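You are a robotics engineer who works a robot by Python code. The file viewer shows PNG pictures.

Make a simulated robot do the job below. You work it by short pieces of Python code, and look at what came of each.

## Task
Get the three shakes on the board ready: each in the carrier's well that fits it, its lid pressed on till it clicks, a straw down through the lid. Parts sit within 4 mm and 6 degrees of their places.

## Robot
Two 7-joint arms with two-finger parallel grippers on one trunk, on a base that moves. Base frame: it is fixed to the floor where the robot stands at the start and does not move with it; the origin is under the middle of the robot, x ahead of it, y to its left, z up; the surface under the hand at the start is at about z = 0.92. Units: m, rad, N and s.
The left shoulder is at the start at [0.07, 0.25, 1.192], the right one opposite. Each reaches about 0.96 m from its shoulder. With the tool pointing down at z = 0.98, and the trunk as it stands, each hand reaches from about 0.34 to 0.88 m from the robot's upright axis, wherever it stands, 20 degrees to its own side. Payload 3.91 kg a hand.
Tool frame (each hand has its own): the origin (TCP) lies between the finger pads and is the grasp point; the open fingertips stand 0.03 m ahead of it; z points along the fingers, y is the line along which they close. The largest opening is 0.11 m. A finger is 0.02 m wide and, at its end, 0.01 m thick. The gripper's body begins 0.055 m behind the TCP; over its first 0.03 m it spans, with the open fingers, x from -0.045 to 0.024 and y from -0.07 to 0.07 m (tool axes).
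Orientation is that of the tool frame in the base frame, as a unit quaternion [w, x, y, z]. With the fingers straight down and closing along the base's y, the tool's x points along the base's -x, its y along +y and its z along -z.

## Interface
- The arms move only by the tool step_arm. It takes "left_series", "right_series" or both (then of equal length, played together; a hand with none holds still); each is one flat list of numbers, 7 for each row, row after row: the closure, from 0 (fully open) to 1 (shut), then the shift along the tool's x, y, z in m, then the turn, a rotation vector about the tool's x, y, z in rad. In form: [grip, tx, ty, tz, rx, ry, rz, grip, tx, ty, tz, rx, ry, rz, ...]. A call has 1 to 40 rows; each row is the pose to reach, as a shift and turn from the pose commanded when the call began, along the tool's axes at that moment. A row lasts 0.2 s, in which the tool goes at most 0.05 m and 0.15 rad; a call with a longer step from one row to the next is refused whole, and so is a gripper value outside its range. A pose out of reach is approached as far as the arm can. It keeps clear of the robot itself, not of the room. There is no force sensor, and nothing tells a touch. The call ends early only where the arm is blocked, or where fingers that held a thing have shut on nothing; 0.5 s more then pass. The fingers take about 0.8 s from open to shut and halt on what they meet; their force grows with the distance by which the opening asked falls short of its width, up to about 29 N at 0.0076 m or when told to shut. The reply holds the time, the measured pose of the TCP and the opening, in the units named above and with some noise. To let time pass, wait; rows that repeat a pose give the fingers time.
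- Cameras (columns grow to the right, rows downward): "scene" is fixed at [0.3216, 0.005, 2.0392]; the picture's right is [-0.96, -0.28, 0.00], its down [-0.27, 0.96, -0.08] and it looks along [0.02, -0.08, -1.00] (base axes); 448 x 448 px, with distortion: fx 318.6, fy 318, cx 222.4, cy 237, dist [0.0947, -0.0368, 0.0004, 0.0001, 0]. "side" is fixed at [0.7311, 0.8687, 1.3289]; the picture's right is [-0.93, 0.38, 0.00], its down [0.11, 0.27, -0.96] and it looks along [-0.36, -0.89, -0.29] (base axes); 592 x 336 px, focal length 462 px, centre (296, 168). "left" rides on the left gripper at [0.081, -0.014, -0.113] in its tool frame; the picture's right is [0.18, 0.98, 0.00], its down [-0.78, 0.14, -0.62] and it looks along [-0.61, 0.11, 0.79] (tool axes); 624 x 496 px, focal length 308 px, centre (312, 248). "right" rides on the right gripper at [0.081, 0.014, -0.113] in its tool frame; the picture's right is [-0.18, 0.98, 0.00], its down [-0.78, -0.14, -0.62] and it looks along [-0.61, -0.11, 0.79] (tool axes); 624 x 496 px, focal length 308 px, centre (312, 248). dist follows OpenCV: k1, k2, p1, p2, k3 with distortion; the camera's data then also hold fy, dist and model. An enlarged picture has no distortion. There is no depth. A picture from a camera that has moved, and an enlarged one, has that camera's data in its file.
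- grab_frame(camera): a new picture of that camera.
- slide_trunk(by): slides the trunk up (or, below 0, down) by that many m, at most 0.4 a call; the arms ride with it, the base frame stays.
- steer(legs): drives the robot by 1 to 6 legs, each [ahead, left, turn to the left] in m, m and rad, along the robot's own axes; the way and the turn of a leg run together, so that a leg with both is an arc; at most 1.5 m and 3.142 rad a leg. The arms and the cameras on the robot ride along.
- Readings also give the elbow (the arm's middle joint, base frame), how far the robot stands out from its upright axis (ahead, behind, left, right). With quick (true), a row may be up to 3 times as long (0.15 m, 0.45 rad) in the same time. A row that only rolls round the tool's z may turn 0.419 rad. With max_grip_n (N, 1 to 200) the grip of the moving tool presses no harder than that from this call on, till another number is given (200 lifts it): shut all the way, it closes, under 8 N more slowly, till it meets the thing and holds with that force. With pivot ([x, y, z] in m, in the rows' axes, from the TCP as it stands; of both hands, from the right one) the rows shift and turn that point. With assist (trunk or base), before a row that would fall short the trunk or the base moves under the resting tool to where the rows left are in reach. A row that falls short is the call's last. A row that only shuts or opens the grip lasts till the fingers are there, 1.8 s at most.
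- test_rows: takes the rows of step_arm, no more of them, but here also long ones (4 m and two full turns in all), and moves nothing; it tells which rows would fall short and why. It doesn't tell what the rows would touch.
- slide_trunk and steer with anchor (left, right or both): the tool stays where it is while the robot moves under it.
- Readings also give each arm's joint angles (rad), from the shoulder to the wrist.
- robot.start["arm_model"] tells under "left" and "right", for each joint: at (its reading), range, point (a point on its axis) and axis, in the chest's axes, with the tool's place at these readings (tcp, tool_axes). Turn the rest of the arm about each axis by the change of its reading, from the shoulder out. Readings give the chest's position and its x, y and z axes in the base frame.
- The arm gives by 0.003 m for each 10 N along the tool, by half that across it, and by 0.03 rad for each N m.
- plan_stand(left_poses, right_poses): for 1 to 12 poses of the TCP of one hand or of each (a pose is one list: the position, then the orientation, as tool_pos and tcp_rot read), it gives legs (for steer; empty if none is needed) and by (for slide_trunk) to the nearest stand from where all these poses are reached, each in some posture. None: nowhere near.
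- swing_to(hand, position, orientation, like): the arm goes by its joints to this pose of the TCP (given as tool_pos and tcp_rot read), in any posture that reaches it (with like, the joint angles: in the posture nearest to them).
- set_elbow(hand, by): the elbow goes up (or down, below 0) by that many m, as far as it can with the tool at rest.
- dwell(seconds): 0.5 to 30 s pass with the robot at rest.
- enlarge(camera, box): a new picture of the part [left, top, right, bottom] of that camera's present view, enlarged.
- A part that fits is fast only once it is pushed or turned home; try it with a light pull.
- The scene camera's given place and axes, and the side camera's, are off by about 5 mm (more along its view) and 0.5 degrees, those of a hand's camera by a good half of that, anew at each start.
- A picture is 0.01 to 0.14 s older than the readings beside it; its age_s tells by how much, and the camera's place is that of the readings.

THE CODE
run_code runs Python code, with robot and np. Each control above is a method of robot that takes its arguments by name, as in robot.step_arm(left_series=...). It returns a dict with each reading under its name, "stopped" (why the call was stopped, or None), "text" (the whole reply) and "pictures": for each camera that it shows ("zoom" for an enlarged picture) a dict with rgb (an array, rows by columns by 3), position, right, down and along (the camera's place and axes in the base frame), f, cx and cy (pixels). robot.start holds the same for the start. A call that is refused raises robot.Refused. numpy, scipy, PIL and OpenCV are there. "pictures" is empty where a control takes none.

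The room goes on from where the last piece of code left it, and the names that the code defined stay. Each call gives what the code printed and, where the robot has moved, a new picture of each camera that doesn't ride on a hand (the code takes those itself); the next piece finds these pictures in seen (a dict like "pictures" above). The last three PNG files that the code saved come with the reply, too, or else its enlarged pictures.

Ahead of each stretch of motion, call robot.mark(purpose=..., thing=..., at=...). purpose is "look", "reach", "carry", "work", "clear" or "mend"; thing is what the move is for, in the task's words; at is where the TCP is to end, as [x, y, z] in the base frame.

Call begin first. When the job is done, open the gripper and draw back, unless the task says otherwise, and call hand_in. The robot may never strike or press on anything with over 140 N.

Request:
begin()

```text
The code runs in /workdir/runs/start0.
clock: 0.0
left_tool_pos: [0.4983, 0.0524, 1.2493]
left_tcp_rot: [0.0, 0.0, 1.0, 0.002]
left_gripper_width: 0.1102
left_joint angles: [1.784, 0.38, -1.162, 1.733, -1.274, 2.007, -1.682]
left_elbow: [0.4394, 0.3818, 1.2796]
right_tool_pos: [0.393, -0.4243, 1.2899]
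right_tcp_rot: [-0.001, 0.0, 1.0, 0.001]
right_gripper_width: 0.1102
right_joint angles: [2.765, 1.271, -2.107, 1.957, -1.025, 2.014, -2.423]
right_elbow: [0.1289, -0.6296, 1.3131]
trunk travel left (down, up): [-0.627, 0.313]
robot x, y, heading: [-0.002, -0.0032, -0.002]
stands out: [0.543, 0.29, 0.457, 0.708]
chest position: [0.0042, -0.002, 1.1913]
chest axes: [[1.0, 0.0, -0.0032], [0.0, 1.0, 0.0013], [0.0032, -0.0013, 1.0]]
at 0 s; pictures: scene, side
```

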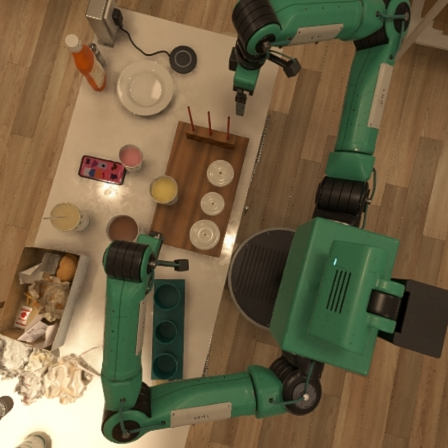

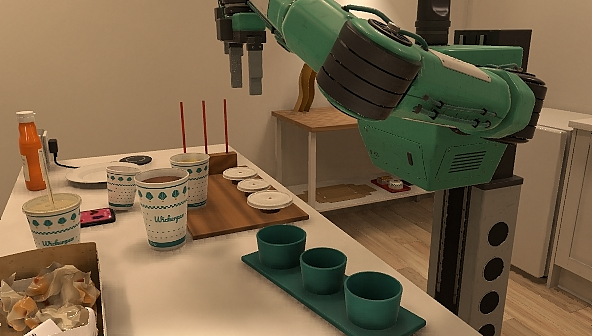

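```python
from PIL import Image
import json
st=robot.start
print(st.keys())
for k,v in st['pictures'].items():
    print(k,{a:(b if a!='rgb' else b.shape) for a,b in v.items()})
print(st['arm_model'])
r=robot.enlarge(camera='scene',box=[30,90,270,330]); Image.fromarray(r['pictures']['zoom']['rgb']).save('a.png')
print({a:(b if a!='rgb' else b.shape) for a,b in r['pictures']['zoom'].items()})
r=robot.enlarge(camera='side',box=[0,80,320,290]); Image.fromarray(r['pictures']['zoom']['rgb']).save('b.png')
r=robot.enlarge(camera='side',box=[220,200,440,336]); Image.fromarray(r['pictures']['zoom']['rgb']).save('c.png')
```

```text
dict_keys(['stopped', 'text', 'clock', 'left_tool_pos', 'left_tcp_rot', 'left_gripper_width', 'left_joint angles', 'left_elbow', 'right_tool_pos', 'right_tcp_rot', 'right_gripper_width', 'right_joint angles', 'right_elbow', 'trunk travel left (down, up)', 'robot x, y, heading', 'stands out', 'chest position', 'chest axes', 'pictures', 'arm_model'])
scene {'position': array([0.3216, 0.005 , 2.0392]), 'right': array([-0.9614, -0.275 ,  0.    ]), 'down': array([-0.2741,  0.9584, -0.0797]), 'along': array([ 0.0219, -0.0767, -0.9968]), 'f': 318.6, 'cx': 222.4, 'cy': 237.0, 'fy': 318.0, 'dist': array([ 0.0947, -0.0368,  0.0004,  0.0001,  0.    ]), 'model': 'radial', 'age_s': 0.038, 'rgb': (448, 448, 3)}
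right {'position': array([ 0.3122, -0.4097,  1.4043]), 'right': array([0.1762, 0.9844, 0.0015]), 'down': array([ 0.7755, -0.1397,  0.6156]), 'along': array([ 0.6063, -0.1073, -0.788 ]), 'f': 307.7, 'cx': 312.0, 'cy': 248.0, 'age_s': 0.041, 'rgb': (496, 624, 3)}
left {'position': array([0.4176, 0.0369, 1.3616]), 'right': array([-0.1784,  0.984 ,  0.0018]), 'down': array([0.7762, 0.1396, 0.6149]), 'along': array([ 0.6048,  0.1111, -0.7886]), 'f': 307.7, 'cx': 312.0, 'cy': 248.0, 'age_s': 0.044, 'rgb': (496, 624, 3)}
side {'position': array([0.7311, 0.8687, 1.3289]), 'right': array([-0.9264,  0.3765,  0.    ]), 'down': array([ 0.1077,  0.265 , -0.9582]), 'along': array([-0.3608, -0.8877, -0.286 ]), 'f': 461.6, 'cx': 296.0, 'cy': 168.0, 'age_s': 0.043, 'rgb': (336, 592, 3)}
{'left': {'at': [1.78303, 0.38101, -1.16239, 1.73259, -1.27392, 2.00661, -1.6825], 'range': [[-1.15192, 2.96706], [-0.40143, 2.56563], [-2.56563, 2.56563], [0.03491, 2.51327], [-2.86234, 2.86234], [-2.00713, 2.00713], [-3.00197, 3.00197]], 'point': [[0.0662, 0.176, 0.0003], [0.0662, 0.2516, 0.0002], [0.175, 0.2962, 0.024], [0.4339, 0.3834, 0.0886], [0.4643, 0.2815, 0.1443], [0.4893, 0.055, 0.251], [0.4896, 0.0549, 0.196]], 'axis': [[0.0, -1.0, 0.0013], [-0.2138, 0.0013, 0.9769], [-0.9068, -0.3722, -0.198], [0.3405, -0.3698, -0.8644], [-0.0992, 0.9001, -0.4242], [0.9937, 0.112, 0.0052], [-0.0054, 0.0017, 1.0]], 'slides': [False, False, False, False, False, False, False], 'tcp': [0.4903, 0.0547, 0.061], 'tool_axes': [[-1.0, -0.0005, -0.0054], [-0.0005, 1.0, -0.0017], [0.0054, -0.0017, -1.0]]}, 'right': {'at': [2.7639, 1.27095, -2.10609, 1.95634, -1.02416, 2.01411, -2.42322], 'range': [[-1.15192, 2.96706], [-0.40143, 2.56563], [-2.56563, 2.56563], [0.03491, 2.51327], [-2.86234, 2.86234], [-2.00713, 2.00713],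 [-3.00197, 3.00197]], 'point': [[0.0662, -0.1728, 0.0008], [0.0662, -0.2484, 0.0009], [0.0791, -0.363, 0.034], [0.1249, -0.6253, 0.1229], [0.213, -0.5706, 0.1835], [0.3835, -0.4208, 0.292], [0.3838, -0.4209, 0.237]], 'axis': [[0.0, -1.0, 0.0013], [0.9307, -0.0005, -0.3658], [0.108, -0.955, 0.2761], [-0.6222, 0.1517, 0.768], [0.6778, 0.5953, 0.4316], [-0.6581, 0.7529, -0.005], [0.0055, -0.0018, -1.0]], 'slides': [False, False, False, False, False, False, False], 'tcp': [0.3845, -0.4212, 0.102], 'tool_axes': [[-1.0, 0.0, -0.0055], [0.0, 1.0, -0.0018], [0.0055, -0.0018, -1.0]]}}
{'position': array([0.3216, 0.005 , 2.0392]), 'right': array([-0.9614, -0.275 ,  0.    ]), 'down': array([-0.2741,  0.9584, -0.0797]), 'along': array([ 0.0219, -0.0767, -0.9968]), 'f': 602.8, 'cx': 356.0, 'cy': 273.3, 'age_s': 0.038, 'rgb': (448, 448, 3)}
at 0 s; pictures: a.png, b.png, c.png
```

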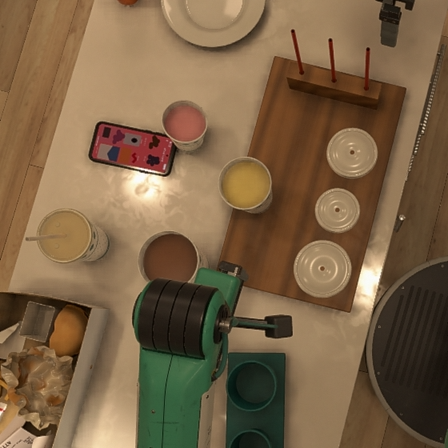

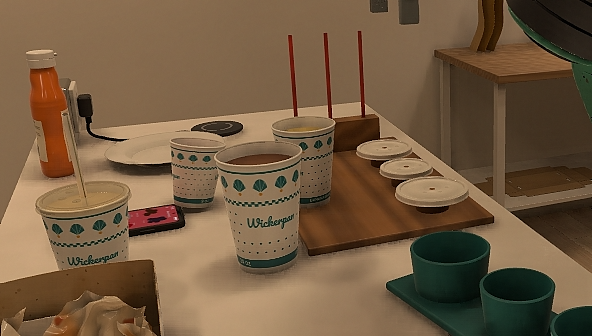

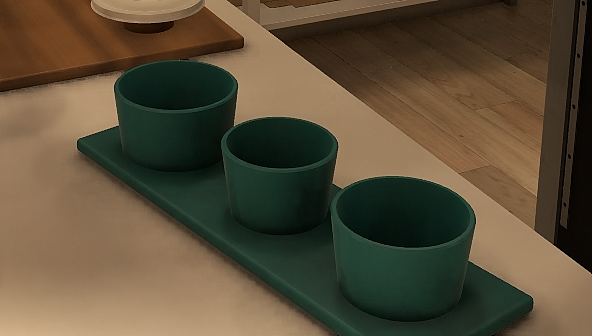

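```python
for c in ['left','right']:
    r=robot.grab_frame(camera=c); Image.fromarray(r['pictures'][c]['rgb']).resize((1248,992),Image.LANCZOS).save(c+'.png')
r=robot.grab_frame(camera='scene'); Image.fromarray(r['pictures']['scene']['rgb']).resize((1120,1120),Image.LANCZOS).save('a.png')
```

```text
at 0 s; pictures: left.png, right.png, a.png
```

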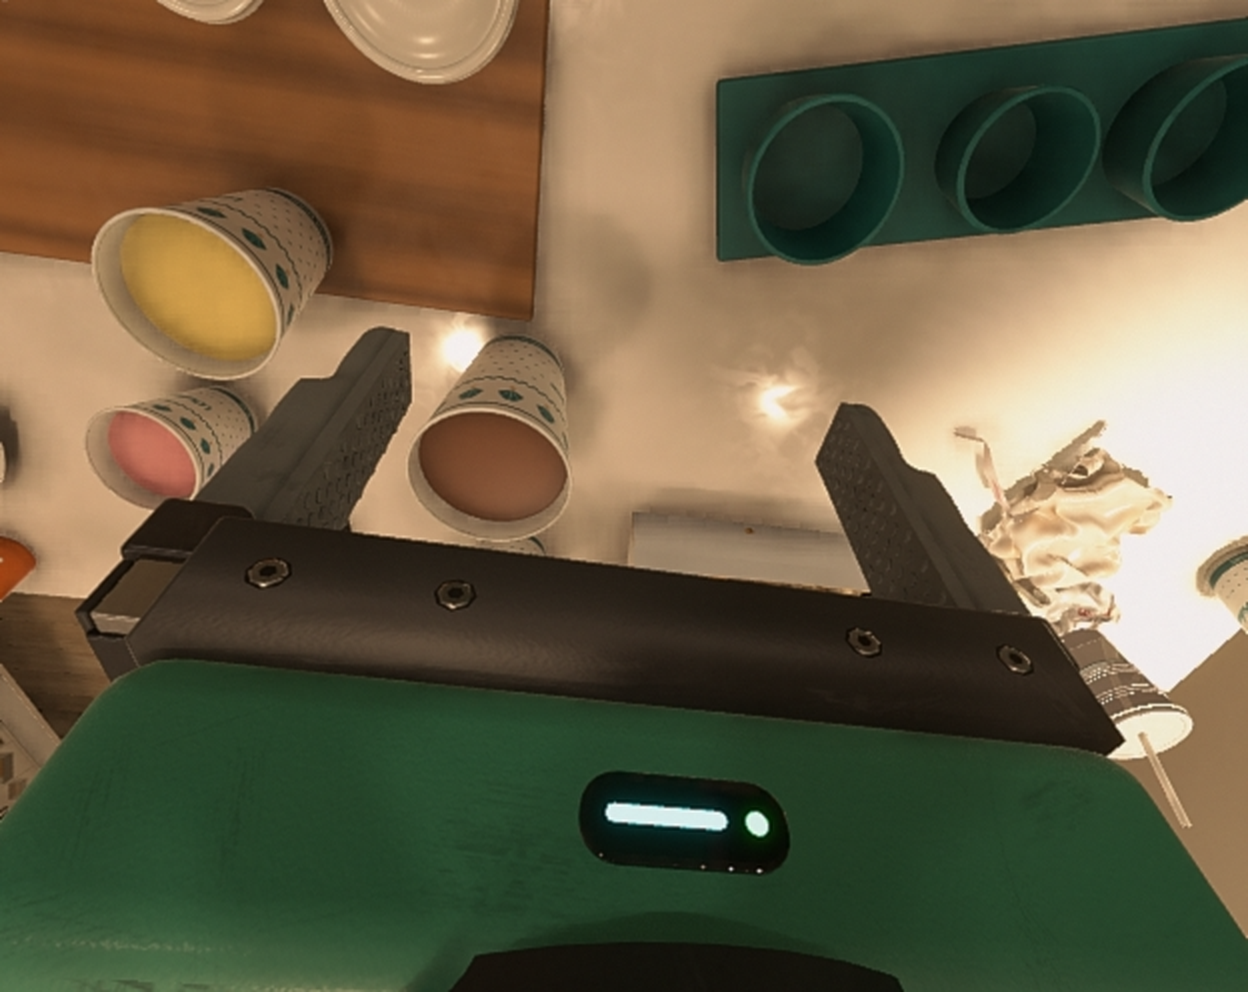

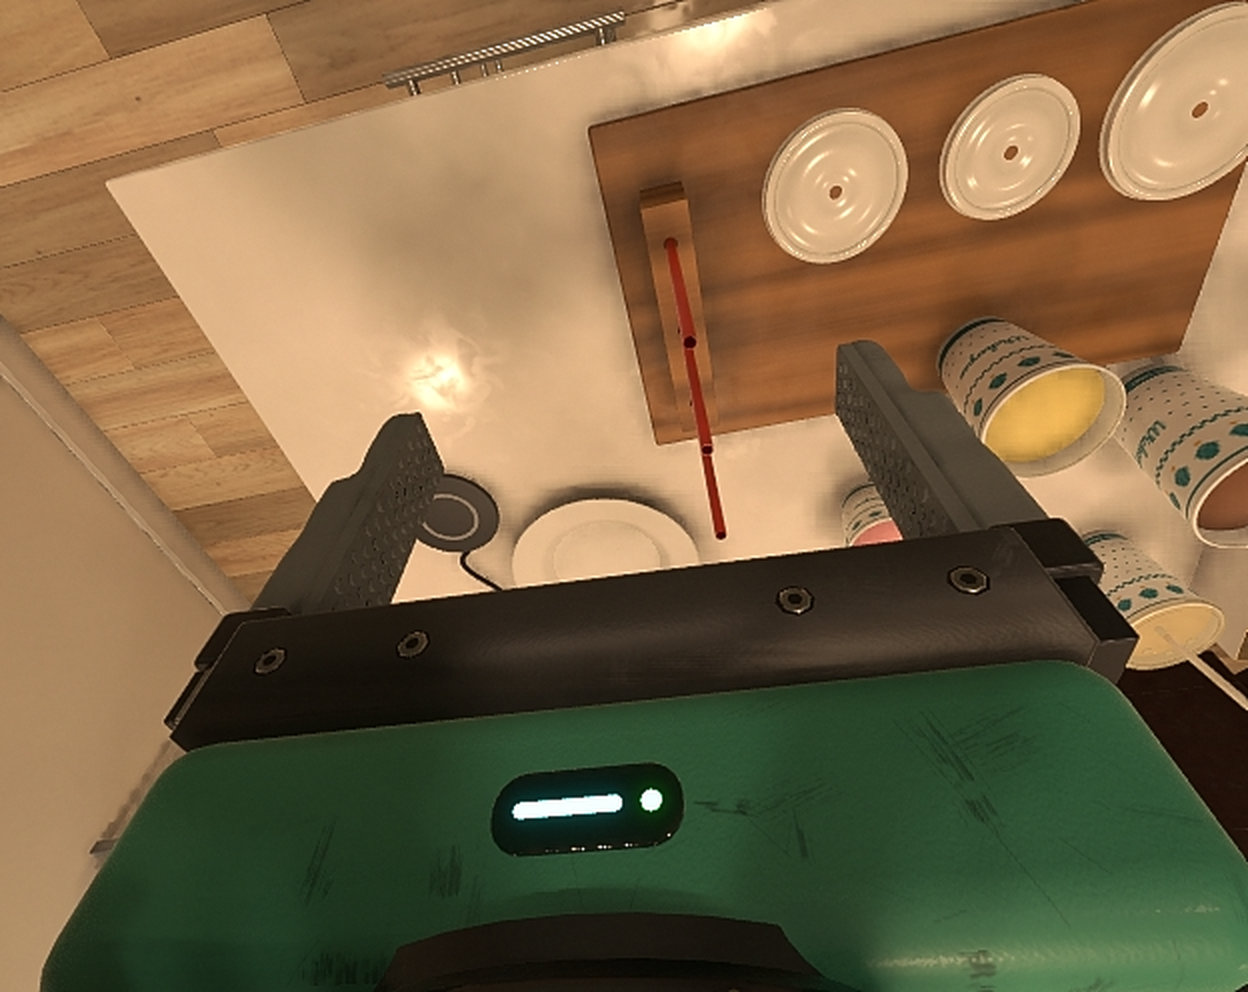

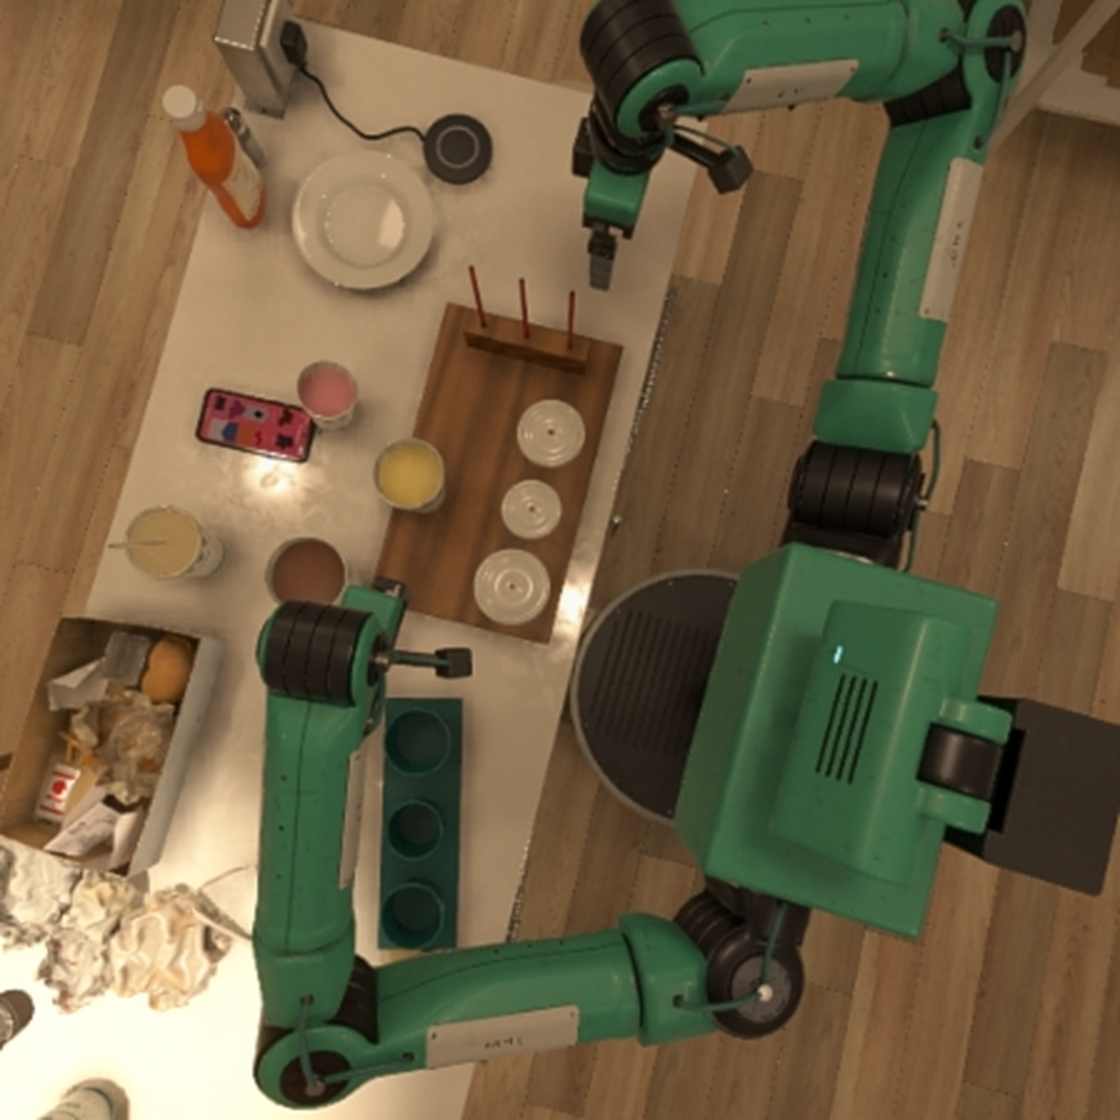

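```python
import cv2, pickle
from scipy.spatial.transform import Rotation as Rot, Slerp
from scipy.optimize import least_squares
np.set_printoptions(precision=4,suppress=True,linewidth=160)
def camR(p):
    M=np.array([p['right'],p['down'],p['along']],float).T
    u,s,vt=np.linalg.svd(M); return u@vt
def proj(p,P):
    P=np.atleast_2d(P); q=(P-np.array(p['position']))@camR(p)
    x=q[:,0]/q[:,2]; y=q[:,1]/q[:,2]
    if 'dist' in p:
        k1,k2,p1,p2,k3=p['dist']; r2=x*x+y*y; g=1+k1*r2+k2*r2*r2+k3*r2**3
        x,y=x*g+2*p1*x*y+p2*(r2+2*x*x), y*g+p1*(r2+2*y*y)+2*p2*x*y
    return np.c_[p['f']*x+p['cx'],p.get('fy',p['f'])*y+p['cy']]
def ray(p,uv):
    uv=np.atleast_2d(np.array(uv,float))
    K=np.array([[p['f'],0,p['cx']],[0,p.get('fy',p['f']),p['cy']],[0,0,1]])
    n=cv2.undistortPoints(uv.reshape(-1,1,2),K,np.array(p.get('dist',np.zeros(5)),float)).reshape(-1,2)
    d=np.c_[n,np.ones(len(n))]@camR(p).T
    return d/np.linalg.norm(d,axis=1)[:,None]
def onz(p,uv,z):
    d=ray(p,uv); o=np.array(p['position']); return o+d*((z-o[2])/d[:,2])[:,None]
def tri(obs):
    A=np.zeros((3,3));b=np.zeros(3)
    for p,uv in obs:
        d=ray(p,uv)[0];M=np.eye(3)-np.outer(d,d);A+=M;b+=M@np.array(p['position'])
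    X=np.linalg.solve(A,b)
    return X,[round(float(np.linalg.norm(np.cross(X-np.array(p['position']),ray(p,uv)[0]))),4) for p,uv in obs]
P0={c:robot.grab_frame(camera=c)['pictures'][c] for c in ['scene','side','left','right']}
sc,sd,L,R=P0['scene'],P0['side'],P0['left'],P0['right']
a=np.array
print('yellow rim',tri([(sc,a([409,474])/2.5),(sd,[189.5,159]),(L,a([187,292])/2),(R,a([1053,419])/2)]))
print('pink rim',tri([(sc,a([327,391])/2.5),(sd,[122,168]),(L,a([143,455])/2)]))
print('brown rim',tri([(sc,a([306,577])/2.5),(sd,[161,176]),(L,a([490,474])/2)]))
print('lid1',tri([(sc,a([551,432])/2.5),(sd,[239,172]),(R,a([836,191])/2)]))
print('lid2',tri([(sc,a([531,509])/2.5),(sd,[254,184]),(R,a([1011,152])/2)]))
print('lid3',tri([(sc,a([512,586])/2.5),(sd,[270,198]),(R,a([1200,109])/2)]))
print('well1',tri([(sc,a([417,741])/2.5),(sd,[281,235]),(L,a([826,180])/2)]))
print('well2',tri([(sc,a([415,828])/2.5),(sd,[323,258]),(L,a([1030,158])/2)]))
print('well3',tri([(sc,a([413,915])/2.5),(sd,[373,286])]))
print('straw top',tri([(sc,a([572,292])/2.5),(sd,[224.5,99]),(R,a([690,342])/2)]))
print('straw top',tri([(sc,a([522,279])/2.5),(sd,[203.5,100]),(R,a([707,449])/2)]))
print('straw top',tri([(sc,a([472,267])/2.5),(sd,[181.5,102]),(R,a([721,536])/2)]))
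print('board corner',tri([(sc,a([622,346])/2.5),(R,a([588,129])/2)]))
print('board corner',tri([(L,a([532,318])/2),(sd,[193,236]),(R,a([1180,351])/2)]))
```

```text
yellow rim (array([ 0.5692, -0.1648,  1.0468]), [0.0065, 0.0045, 0.0013, 0.0037])
pink rim (array([ 0.7106, -0.2457,  1.0141]), [0.007, 0.0094, 0.0032])
brown rim (array([ 0.648 , -0.0046,  1.0601]), [0.0051, 0.0062, 0.0016])
lid1 (array([ 0.4215, -0.2892,  0.9634]), [0.0088, 0.0045, 0.0046])
lid2 (array([ 0.4167, -0.1795,  0.9627]), [0.0071, 0.0012, 0.006])
lid3 (array([ 0.4124, -0.0706,  0.9625]), [0.0073, 0.0011, 0.0064])
well1 (array([0.4689, 0.1612, 0.9792]), [0.0029, 0.0032, 0.0012])
well2 (array([0.438 , 0.2675, 0.9796]), [0.0021, 0.002, 0.0013])
well3 (array([0.4077, 0.3694, 0.9784]), [0.0014, 0.0014])
straw top (array([ 0.4263, -0.4017,  1.1457]), [0.0074, 0.004, 0.004])
straw top (array([ 0.4849, -0.3999,  1.1463]), [0.0069, 0.0044, 0.0033])
straw top (array([ 0.5446, -0.3978,  1.1449]), [0.0074, 0.0047, 0.004])
board corner (array([ 0.3587, -0.4404,  0.9445]), [0.0068, 0.0068])
board corner (array([0.6027, 0.0023, 0.9322]), [0.004, 0.0002, 0.0041])
at 0 s; pictures: none, as the robot has not moved
```

```python
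def zoom(cam,P,half,base=None):
    b=base or robot.grab_frame(camera=cam)['pictures'][cam]
    H,W=b['rgb'].shape[:2]
    uv=proj(b,P)[0]; d=(np.array(P)-b['position'])@b['along']; h=half*b['f']/d
    hw=h*W/min(H,W); hh=h*H/min(H,W)
    x0=min(max(uv[0]-hw,0),W-2*hw); y0=min(max(uv[1]-hh,0),H-2*hh)
    box=[int(max(0,round(x0))),int(max(0,round(y0))),int(min(W,round(x0+2*hw))),int(min(H,round(y0+2*hh)))]
    z=robot.enlarge(camera=cam,box=box)['pictures']['zoom']; z['cam']=cam
    return z
def sheet(ims,name,cols=3):
    H=max(i.shape[0] for i in ims);W=max(i.shape[1] for i in ims)
    rows=(len(ims)+cols-1)//cols
    S=np.zeros((rows*H,cols*W,3),np.uint8)
    for k,i in enumerate(ims): S[k//cols*H:k//cols*H+i.shape[0],k%cols*W:k%cols*W+i.shape[1]]=i
    Image.fromarray(S).save(name)
O={'Y':[0.569,-0.165,1.047],'P':[0.7106,-0.2457,1.014],'B':[0.648,-0.0046,1.06],'l1':[0.4215,-0.289,0.963],'l2':[0.4167,-0.1795,0.963],'l3':[0.4124,-0.0706,0.963],'w1':[0.469,0.161,0.979],'w2':[0.438,0.2675,0.979],'w3':[0.4077,0.369,0.979]}
Z={}
for k,P in O.items():
    P=np.array(P); 
    Z['side',k]=zoom('side',P-[0,0,0.055 if k in 'YPB' else 0.01],0.09 if k in 'YPB' else 0.05)
    Z['scene',k]=zoom('scene',P,0.09)
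sheet([Z['side',k]['rgb'] for k in O],'a.png')
sheet([Z['scene',k]['rgb'] for k in O],'b.png')
for k in ['Y','P','B','w1','w2','w3']: Z['left',k]=zoom('left',np.array(O[k])-[0,0,0.03],0.085)
for k in ['Y','l1','l2','l3']: Z['right',k]=zoom('right',np.array(O[k])-[0,0,0.03 if k=='Y' else 0],0.075)
sheet([Z[k]['rgb'] for k in Z if k[0] in('left','right') and k!=('right','Y')],'c.png')
```

```text
at 0 s; pictures: a.png, b.png, c.png
```

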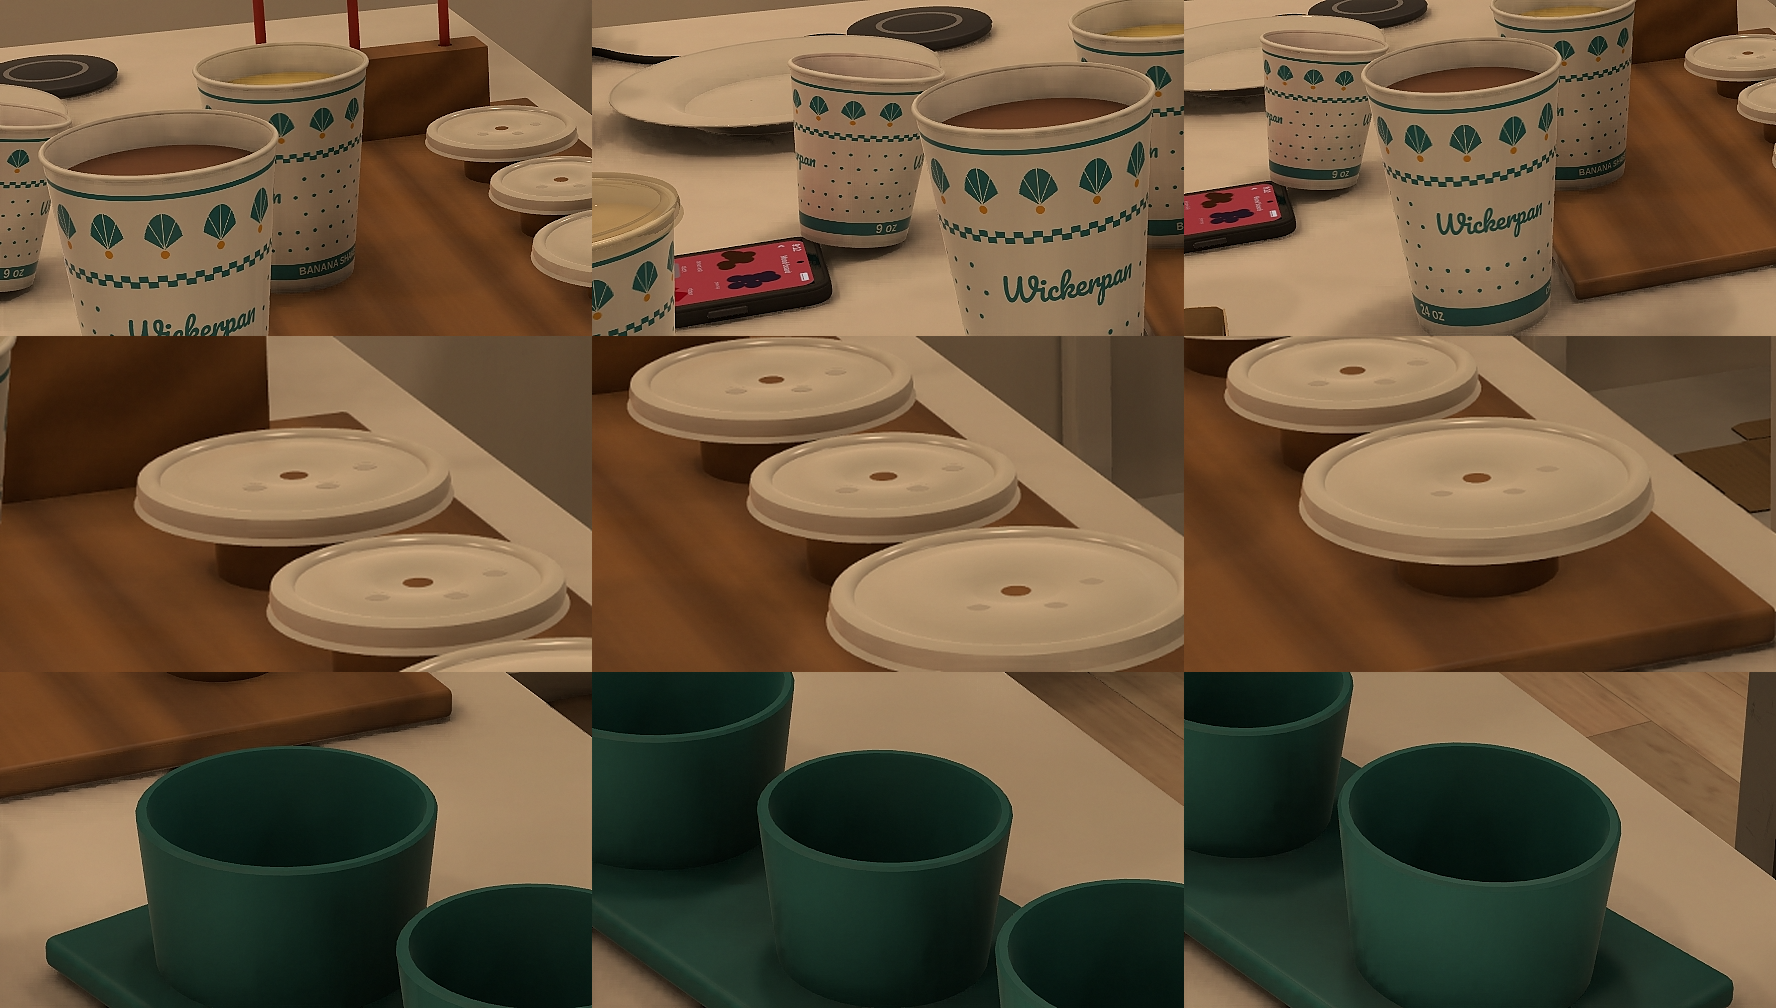

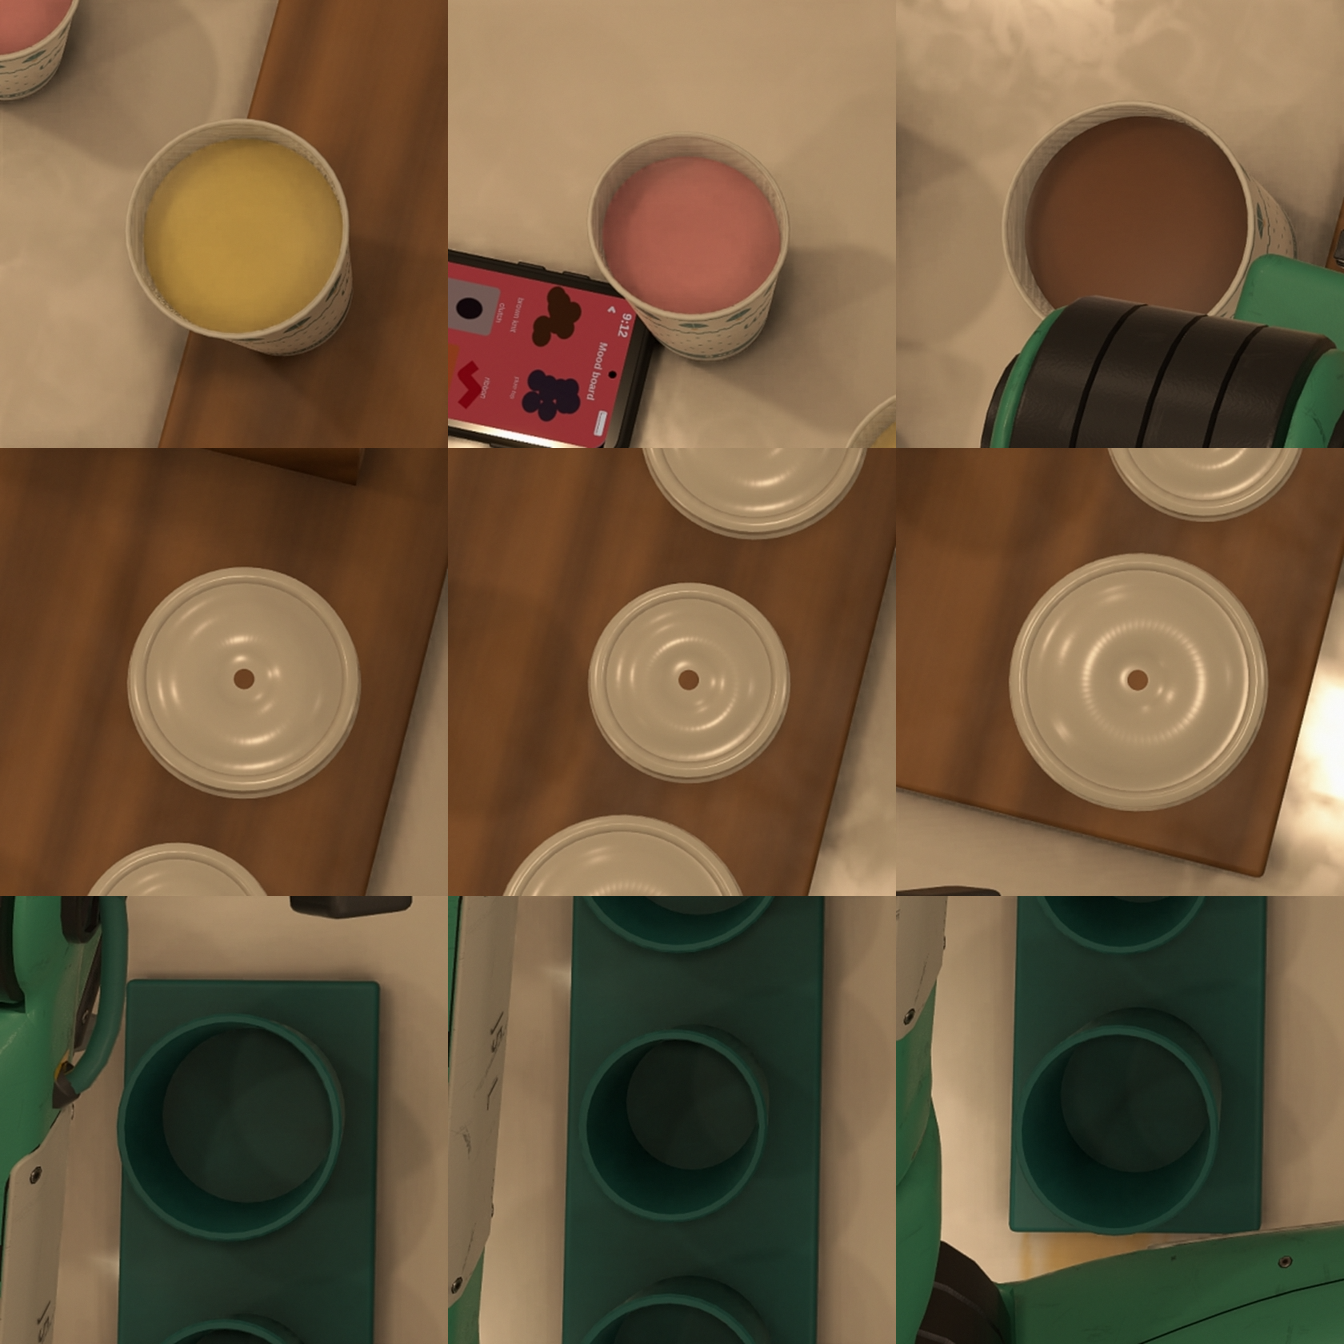

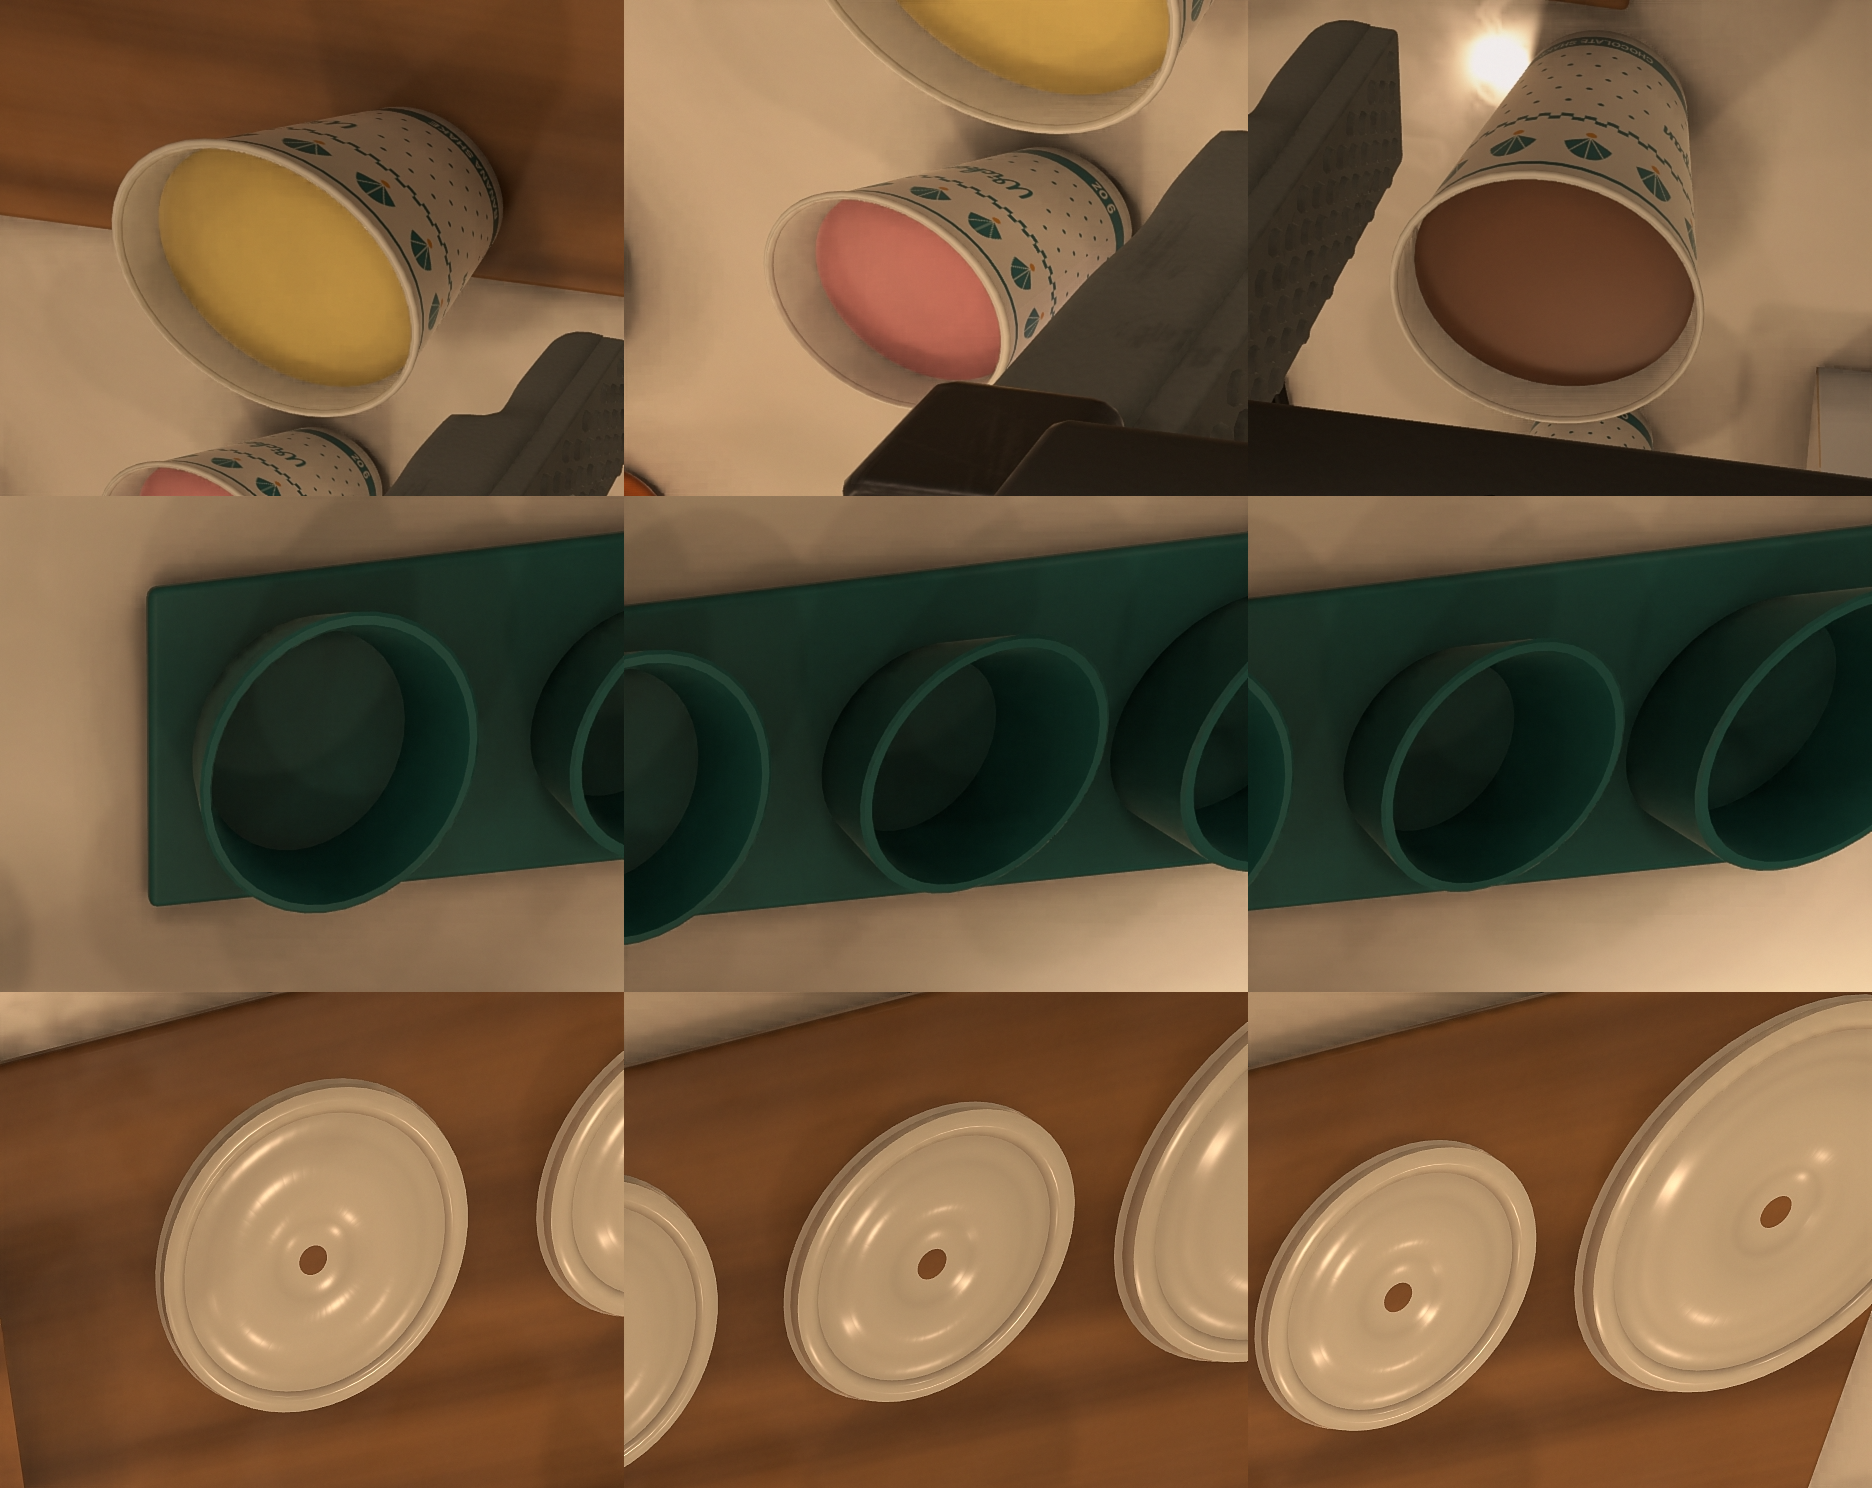

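```python
for k in Z:
    if k[0] in('left','right'): print(k,Z[k]['position'],Z[k]['along'],Z[k]['f'],Z[k]['cx'],Z[k]['cy'])
for i in range(4):
    r=robot.grab_frame(camera='left'); print({k:v for k,v in r.items() if k not in('pictures','text')} if i==0 else (r.get('left_tool_pos'),r.get('left_tcp_rot')), r['pictures']['left']['position'])
```

```text
('left', 'Y') [0.4176 0.0369 1.3616] [ 0.6048  0.1111 -0.7886] 994.8 973.2 605.3
('left', 'P') [0.4176 0.0369 1.3616] [ 0.6048  0.1111 -0.7886] 1288.6 1273.1 377.8
('left', 'B') [0.4176 0.0369 1.3616] [ 0.6048  0.1111 -0.7886] 1156.2 552.5 338.2
('left', 'w1') [0.4176 0.0369 1.3616] [ 0.6048  0.1111 -0.7886] 1078.6 -14.0 821.2
('left', 'w2') [0.4176 0.0369 1.3616] [ 0.6048  0.1111 -0.7886] 1059.8 -337.3 847.3
('left', 'w3') [0.4176 0.0369 1.3616] [ 0.6048  0.1111 -0.7886] 1037.8 -428.4 836.5
('right', 'Y') [ 0.3122 -0.4097  1.4043] [ 0.6063 -0.1073 -0.788 ] 1432.8 -628.7 490.1
('right', 'l1') [ 0.3122 -0.4097  1.4043] [ 0.6063 -0.1073 -0.788 ] 1324.1 -142.0 921.5
('right', 'l2') [ 0.3122 -0.4097  1.4043] [ 0.6063 -0.1073 -0.788 ] 1271.5 -491.8 981.5
('right', 'l3') [ 0.3122 -0.4097  1.4043] [ 0.6063 -0.1073 -0.788 ] 1230.8 -624.0 992.0
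{'stopped': None, 'taken': ''} [0.4176 0.0369 1.3616]
(None, None) [0.4176 0.0369 1.3616]
(None, None) [0.4176 0.0369 1.3616]
(None, None) [0.4176 0.0369 1.3616]
at 0 s; pictures: none, as the robot has not moved
```

```python
from scipy.ndimage import map_coordinates, gaussian_filter
def off(pts,dx,dy): return np.array(pts,float)-[dx,dy]
pk={
('scene','Y'):off([(127,228),(238,119),(350,225),(235,339)],0,0),
('scene','P'):off([(588,222),(690,132),(790,230),(695,320)],448,0),
('scene','B'):off([(1003,228),(1132,101),(1254,225),(1040,140)],896,0),
('scene','l1'):off([(128,682),(244,567),(361,682),(244,799)],0,448),
('scene','l2'):off([(588,682),(689,583),(791,682),(689,783)],448,448),
('scene','l3'):off([(1009,682),(1138,553),(1268,682),(1138,811)],896,448),
('scene','w1'):off([(118,1127),(230,1015),(341,1127),(230,1240)],0,896),
('scene','w2'):off([(580,1127),(673,1032),(766,1125),(673,1220)],448,896),
('scene','w3'):off([(1013,1130),(1116,1026),(1219,1130),(1116,1235)],896,896),
('side','Y'):off([(192,73),(368,59),(285,42),(275,91)],0,0),
('side','P'):off([(789,62),(944,72),(865,52),(865,86)],592,0),
('side','B'):off([(1362,76),(1560,55),(1460,38),(1455,97)],1184,0),
('side','l1'):off([(134,505),(454,488),(285,546)],0,336),
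('side','l2'):off([(747,503),(1021,492),(880,542)],592,336),
('side','l3'):off([(1299,508),(1655,498),(1475,565)],1184,336),
('side','w1'):off([(136,812),(437,806),(290,745),(285,876)],0,672),
('side','w2'):off([(758,808),(1013,812),(885,750),(885,871)],592,672),
('side','w3'):off([(1338,806),(1621,823),(1475,742),(1485,889)],1184,672),
('left','Y'):off([(112,222),(205,139),(425,325),(325,417)],0,0),
('left','P'):off([(765,262),(838,191),(1013,335),(860,392)],624,0),
('left','B'):off([(1391,280),(1520,170),(1704,310),(1570,423)],1248,0),
('left','w1'):off([(200,790),(360,613),(478,735),(315,913)],0,496),
('left','w2'):off([(861,805),(1030,638),(1108,720),(945,893)],624,496),
('left','w3'):off([(1695,795),(1768,870),(1860,838),(1850,607)],1248,496),
('right','l1'):off([(156,1282),(342,1079),(200,1160)],0,992),
('right','l2'):off([(784,1303),(975,1102),(840,1175)],624,992),
('right','l3'):off([(1574,1290),(1860,995),(1680,1085)],1248,992),
}
holes={('scene','l1'):(244,679-448),('scene','l2'):(688.5-448,680-448),('scene','l3'):(1137.5-896,680-448),
('side','l1'):(294,475.5-336),('side','l2'):(883-592,476-336),('side','l3'):(1476-1184,478-336),
('right','l1'):(313,1260-992),('right','l2'):(932-624,1264-992),('right','l3'):(1776-1248,1212-992)}
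def corr(p,c):
    Rm=camR(p); R2=Rm@Rot.from_rotvec(c[3:6]).as_matrix()
    q=dict(p); q['position']=np.array(p['position'])+Rm@c[:3]; q['right'],q['down'],q['along']=R2.T; return q
TH=np.linspace(0,2*np.pi,361)
def circ(c,th=TH): return np.c_[c[0]+c[3]*np.cos(th),c[1]+c[3]*np.sin(th),np.full(len(th),c[2])]
def cdist(uvc,pts):
    d=pts[:,None,:]-uvc[None,:-1,:]; i=np.argmin((d**2).sum(2),1)
    t=uvc[i+1]-uvc[(i-1)%(len(uvc)-1)]; t/=np.linalg.norm(t,axis=1)[:,None]
    e=pts-uvc[i]; return e[:,0]*t[:,1]-e[:,1]*t[:,0]
cams=['scene','side','left','right']; names=list(O)
sig={'scene':[.004,.004,.008,.007,.007,.007],'side':[.004,.004,.008,.007,.007,.007],'left':[.002,.002,.003,.004,.004,.004],'right':[.002,.002,.003,.004,.004,.004]}
def unpack(x):
    C={c:x[6*i:6*i+6] for i,c in enumerate(cams)}; G={n:x[24+4*i:28+4*i] for i,n in enumerate(names)}; return C,G,x[-1]
def resid(x,pk):
    C,G,hz=unpack(x); out=[]
    for (c,n),pts in pk.items():
        p=corr(Z[c,n],C[c]); out.append(cdist(proj(p,circ(G[n])),pts)/1.0*np.sqrt(4/len(pts)))
    for (c,n),uv in holes.items():
        p=corr(Z[c,n],C[c]); out.append((proj(p,G[n][:3]+[0,0,hz])[0]-uv)/0.6)
    for c in cams: out.append(C[c]/sig[c])
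    out.append([(G['w1'][2]-G['w2'][2])/2e-4,(G['w3'][2]-G['w2'][2])/2e-4,(G['l1'][2]-G['l2'][2])/2e-4,(G['l3'][2]-G['l2'][2])/2e-4])
    return np.concatenate(out)
x0=np.r_[np.zeros(24),np.concatenate([list(O[n])+[0.043] for n in names]),0.006]
s=least_squares(resid,x0,args=(pk,),x_scale=0.001,loss='soft_l1',f_scale=1.5)
C,G,hz=unpack(s.x); print(s.cost,hz)
for c in C: print(c,C[c])
for n in G: print(n,G[n])
print(np.round(s.fun,1))
```

```text
124.1872155259572 0.006397273950460232
scene [-0.0038  0.001   0.0009  0.0021 -0.0059 -0.0055]
side [ 0.0016  0.0033  0.0054 -0.0019 -0.0027  0.0109]
left [-0.0009  0.0019  0.0002 -0.001   0.0021  0.0035]
right [-0.0003 -0.0016 -0.0027  0.0013 -0.0014 -0.0032]
Y [ 0.5739 -0.1627  1.047   0.0451]
P [ 0.7144 -0.2436  1.0154  0.0394]
B [ 0.6523 -0.0027  1.0611  0.0502]
l1 [ 0.4246 -0.2876  0.9519  0.047 ]
l2 [ 0.4203 -0.1777  0.9521  0.0412]
l3 [ 0.4161 -0.0677  0.9521  0.0525]
w1 [0.4745 0.1645 0.9784 0.0442]
w2 [0.4442 0.2725 0.9784 0.0371]
w3 [0.4154 0.3742 0.9785 0.0405]
[  1.8   0.6   0.    0.9  -3.8   2.5  -1.9   1.4  -0.   -0.3   0.6  -0.2   0.4  -2.2   0.1  -0.9  -0.3  -0.3  -0.5   0.1   0.1   0.   -0.3  -0.1   0.1   1.3
   0.5   0.3   0.4   0.9   0.1   1.7  -1.8  -0.1  -1.5  -0.1   0.3   0.7  -1.9  -1.7  -7.7  -5.2   3.8   2.4   0.7   0.3  -1.8  -0.8  -0.1   0.1  -0.4   0.4
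  -0.5   0.3   0.5  -0.1  -0.4  -0.1   0.4  -1.1  -1.5  -0.4  -0.9  -0.2  -0.5  -0.5  -0.5  -0.1   0.7  -1.3   0.6  -3.6  -0.3  16.4 -12.4   3.9  -8.    0.8
  -1.2   0.4  -0.7  -0.5  -0.5  -0.1   0.2  -0.8   0.6  -0.7   0.3  -0.    0.9   0.7   4.6  -0.3   0.    3.1  -0.5  -0.    1.9  -1.    0.3   0.3   0.3  -0.4
   0.5  -0.1  -0.3  -0.   -0.3  -0.2   0.3   0.5   1.    0.    1.    0.7   0.2   0.5  -0.5   0.4  -1.    0.3   0.1   0.3  -0.8  -0.8   0.4   0.8   0.7  -0.3
  -0.4   1.6  -0.4   1.    0.1  -0.2   0.5   0.9  -0.1  -0.8  -0.9   0.3  -0.3  -0.8  -0.3   0.6  -0.8  -0.1]
at 0 s; pictures: none, as the robot has not moved
```

```python
def sil(p,c,b=0.,th=TH):
    # outer silhouette of a torus, outer radius c[3], bead b
    P=circ([c[0],c[1],c[2],c[3]-b],th)
    if b==0: return proj(p,P)
    t=np.c_[-np.sin(th),np.cos(th),0*th]; v=P-p['position']; n=np.cross(t,v); n/=np.linalg.norm(n,axis=1)[:,None]
    if np.mean((n*(P-c[:3])).sum(1))<0: n=-n
    return proj(p,P+b*n)
def snap(p,uv,w=4,minG=2.0,sm=0.8):
    im=gaussian_filter(p['rgb'].astype(float),(sm,sm,0))
    t=np.gradient(uv,axis=0); t/=np.linalg.norm(t,axis=1)[:,None]; n=np.c_[t[:,1],-t[:,0]]
    ss=np.arange(-w-1,w+1.01,0.25); H,W=im.shape[:2]; out=[];idx=[]
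    for i in range(len(uv)):
        if not(w+2<uv[i,0]<W-w-3 and w+2<uv[i,1]<H-w-3): continue
        pr=0
        for tt in(-1.5,0,1.5):
            q=uv[i]+ss[:,None]*n[i]+tt*t[i]-0.5
            pr=pr+np.stack([map_coordinates(im[...,k],[q[:,1],q[:,0]],order=1) for k in range(3)],1)/3
        g=np.linalg.norm(pr[8:]-pr[:-8],axis=1)/2; s2=ss[4:-4]
        j=np.argmax(g*np.exp(-0.5*(s2/w)**2))
        if g[j]>minG and 0<j<len(g)-1: out.append(uv[i]+s2[j]*n[i]); idx.append(i)
    return np.array(out),np.array(idx)
def draw(p,curves=(),pts=(),s=1):
    im=np.ascontiguousarray(cv2.resize(p['rgb'],None,fx=s,fy=s,interpolation=cv2.INTER_CUBIC))
    for uv in curves: cv2.polylines(im,[np.round((uv*s-0.5)*16).astype(np.int32)],False,(0,255,255),1,cv2.LINE_AA,4)
    for q in pts: cv2.circle(im,tuple(int(v) for v in np.round((np.array(q)*s-0.5)*16)),20,(255,0,255),-1,cv2.LINE_AA,4)
    return im
bead={n:(0.0013 if n in 'YPB' else 0) for n in names}
def resid(x,pk):
    C,G,hz=unpack(x); out=[]
    for (c,n),pts in pk.items():
        p=corr(Z[c,n],C[c]); out.append(cdist(sil(p,G[n],bead[n]),pts))
    for (c,n),uv in holes.items():
        p=corr(Z[c,n],C[c]); out.append(np.tile((proj(p,G[n][:3]+[0,0,hz])[0]-uv-0.5),10))
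    for c in cams: out.append(np.tile(C[c]/sig[c],4))
    out.append([(G['w1'][2]-G['w2'][2])/1e-4,(G['w3'][2]-G['w2'][2])/1e-4,(G['l1'][2]-G['l2'][2])/1e-4,(G['l3'][2]-G['l2'][2])/1e-4])
    return np.concatenate(out)
x=s.x
for it,w in enumerate([4,2.5]):
    C,G,hz=unpack(x); pk2={}
    for (c,n) in Z:
        p=corr(Z[c,n],C[c]); th=np.linspace(0,2*np.pi,61)
        if n[0]=='l':
            v=p['position']-G[n][:3]; a0=np.arctan2(v[1],v[0]); th=a0+np.linspace(-1.6,1.6,40)
        pk2[c,n]=snap(p,sil(p,G[n],bead[n],th),w)[0]
    s=least_squares(resid,x,args=(pk2,),x_scale=0.001,loss='soft_l1',f_scale=0.7); x=s.x
C,G,hz=unpack(s.x); print(s.cost,hz)
for c in C: print(c,C[c])
for n in G: print(n,G[n])
ims={k:draw(Z[k],[sil(corr(Z[k],C[k[0]]),G[k[1]],bead[k[1]])],pk2[k]) for k in Z}
sheet([ims[k] for k in ims if k[0]=='side'],'a.png')
sheet([ims[k] for k in ims if k[0] in('left','right')][:9],'c.png')
```

```text
350.6204460001824 0.00669649659827187
scene [-0.0064  0.0019 -0.0001  0.0035 -0.0021 -0.0066]
side [ 0.0009  0.0066  0.0065  0.0038 -0.0016  0.0056]
left [-0.0009  0.0035  0.0001  0.0057  0.0009  0.0024]
right [-0.0003 -0.002  -0.004   0.0006 -0.0009 -0.0043]
Y [ 0.5725 -0.1631  1.0486  0.0445]
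P [ 0.7127 -0.2434  1.0167  0.0391]
B [ 0.6508 -0.003   1.0618  0.0493]
l1 [ 0.4232 -0.288   0.9543  0.047 ]
l2 [ 0.4189 -0.1784  0.9541  0.0412]
l3 [ 0.4146 -0.0686  0.9538  0.0524]
w1 [0.4735 0.1638 0.979  0.0438]
w2 [0.4429 0.2713 0.9789 0.0372]
w3 [0.414  0.3727 0.9792 0.0405]
at 0 s; pictures: a.png, c.png
```

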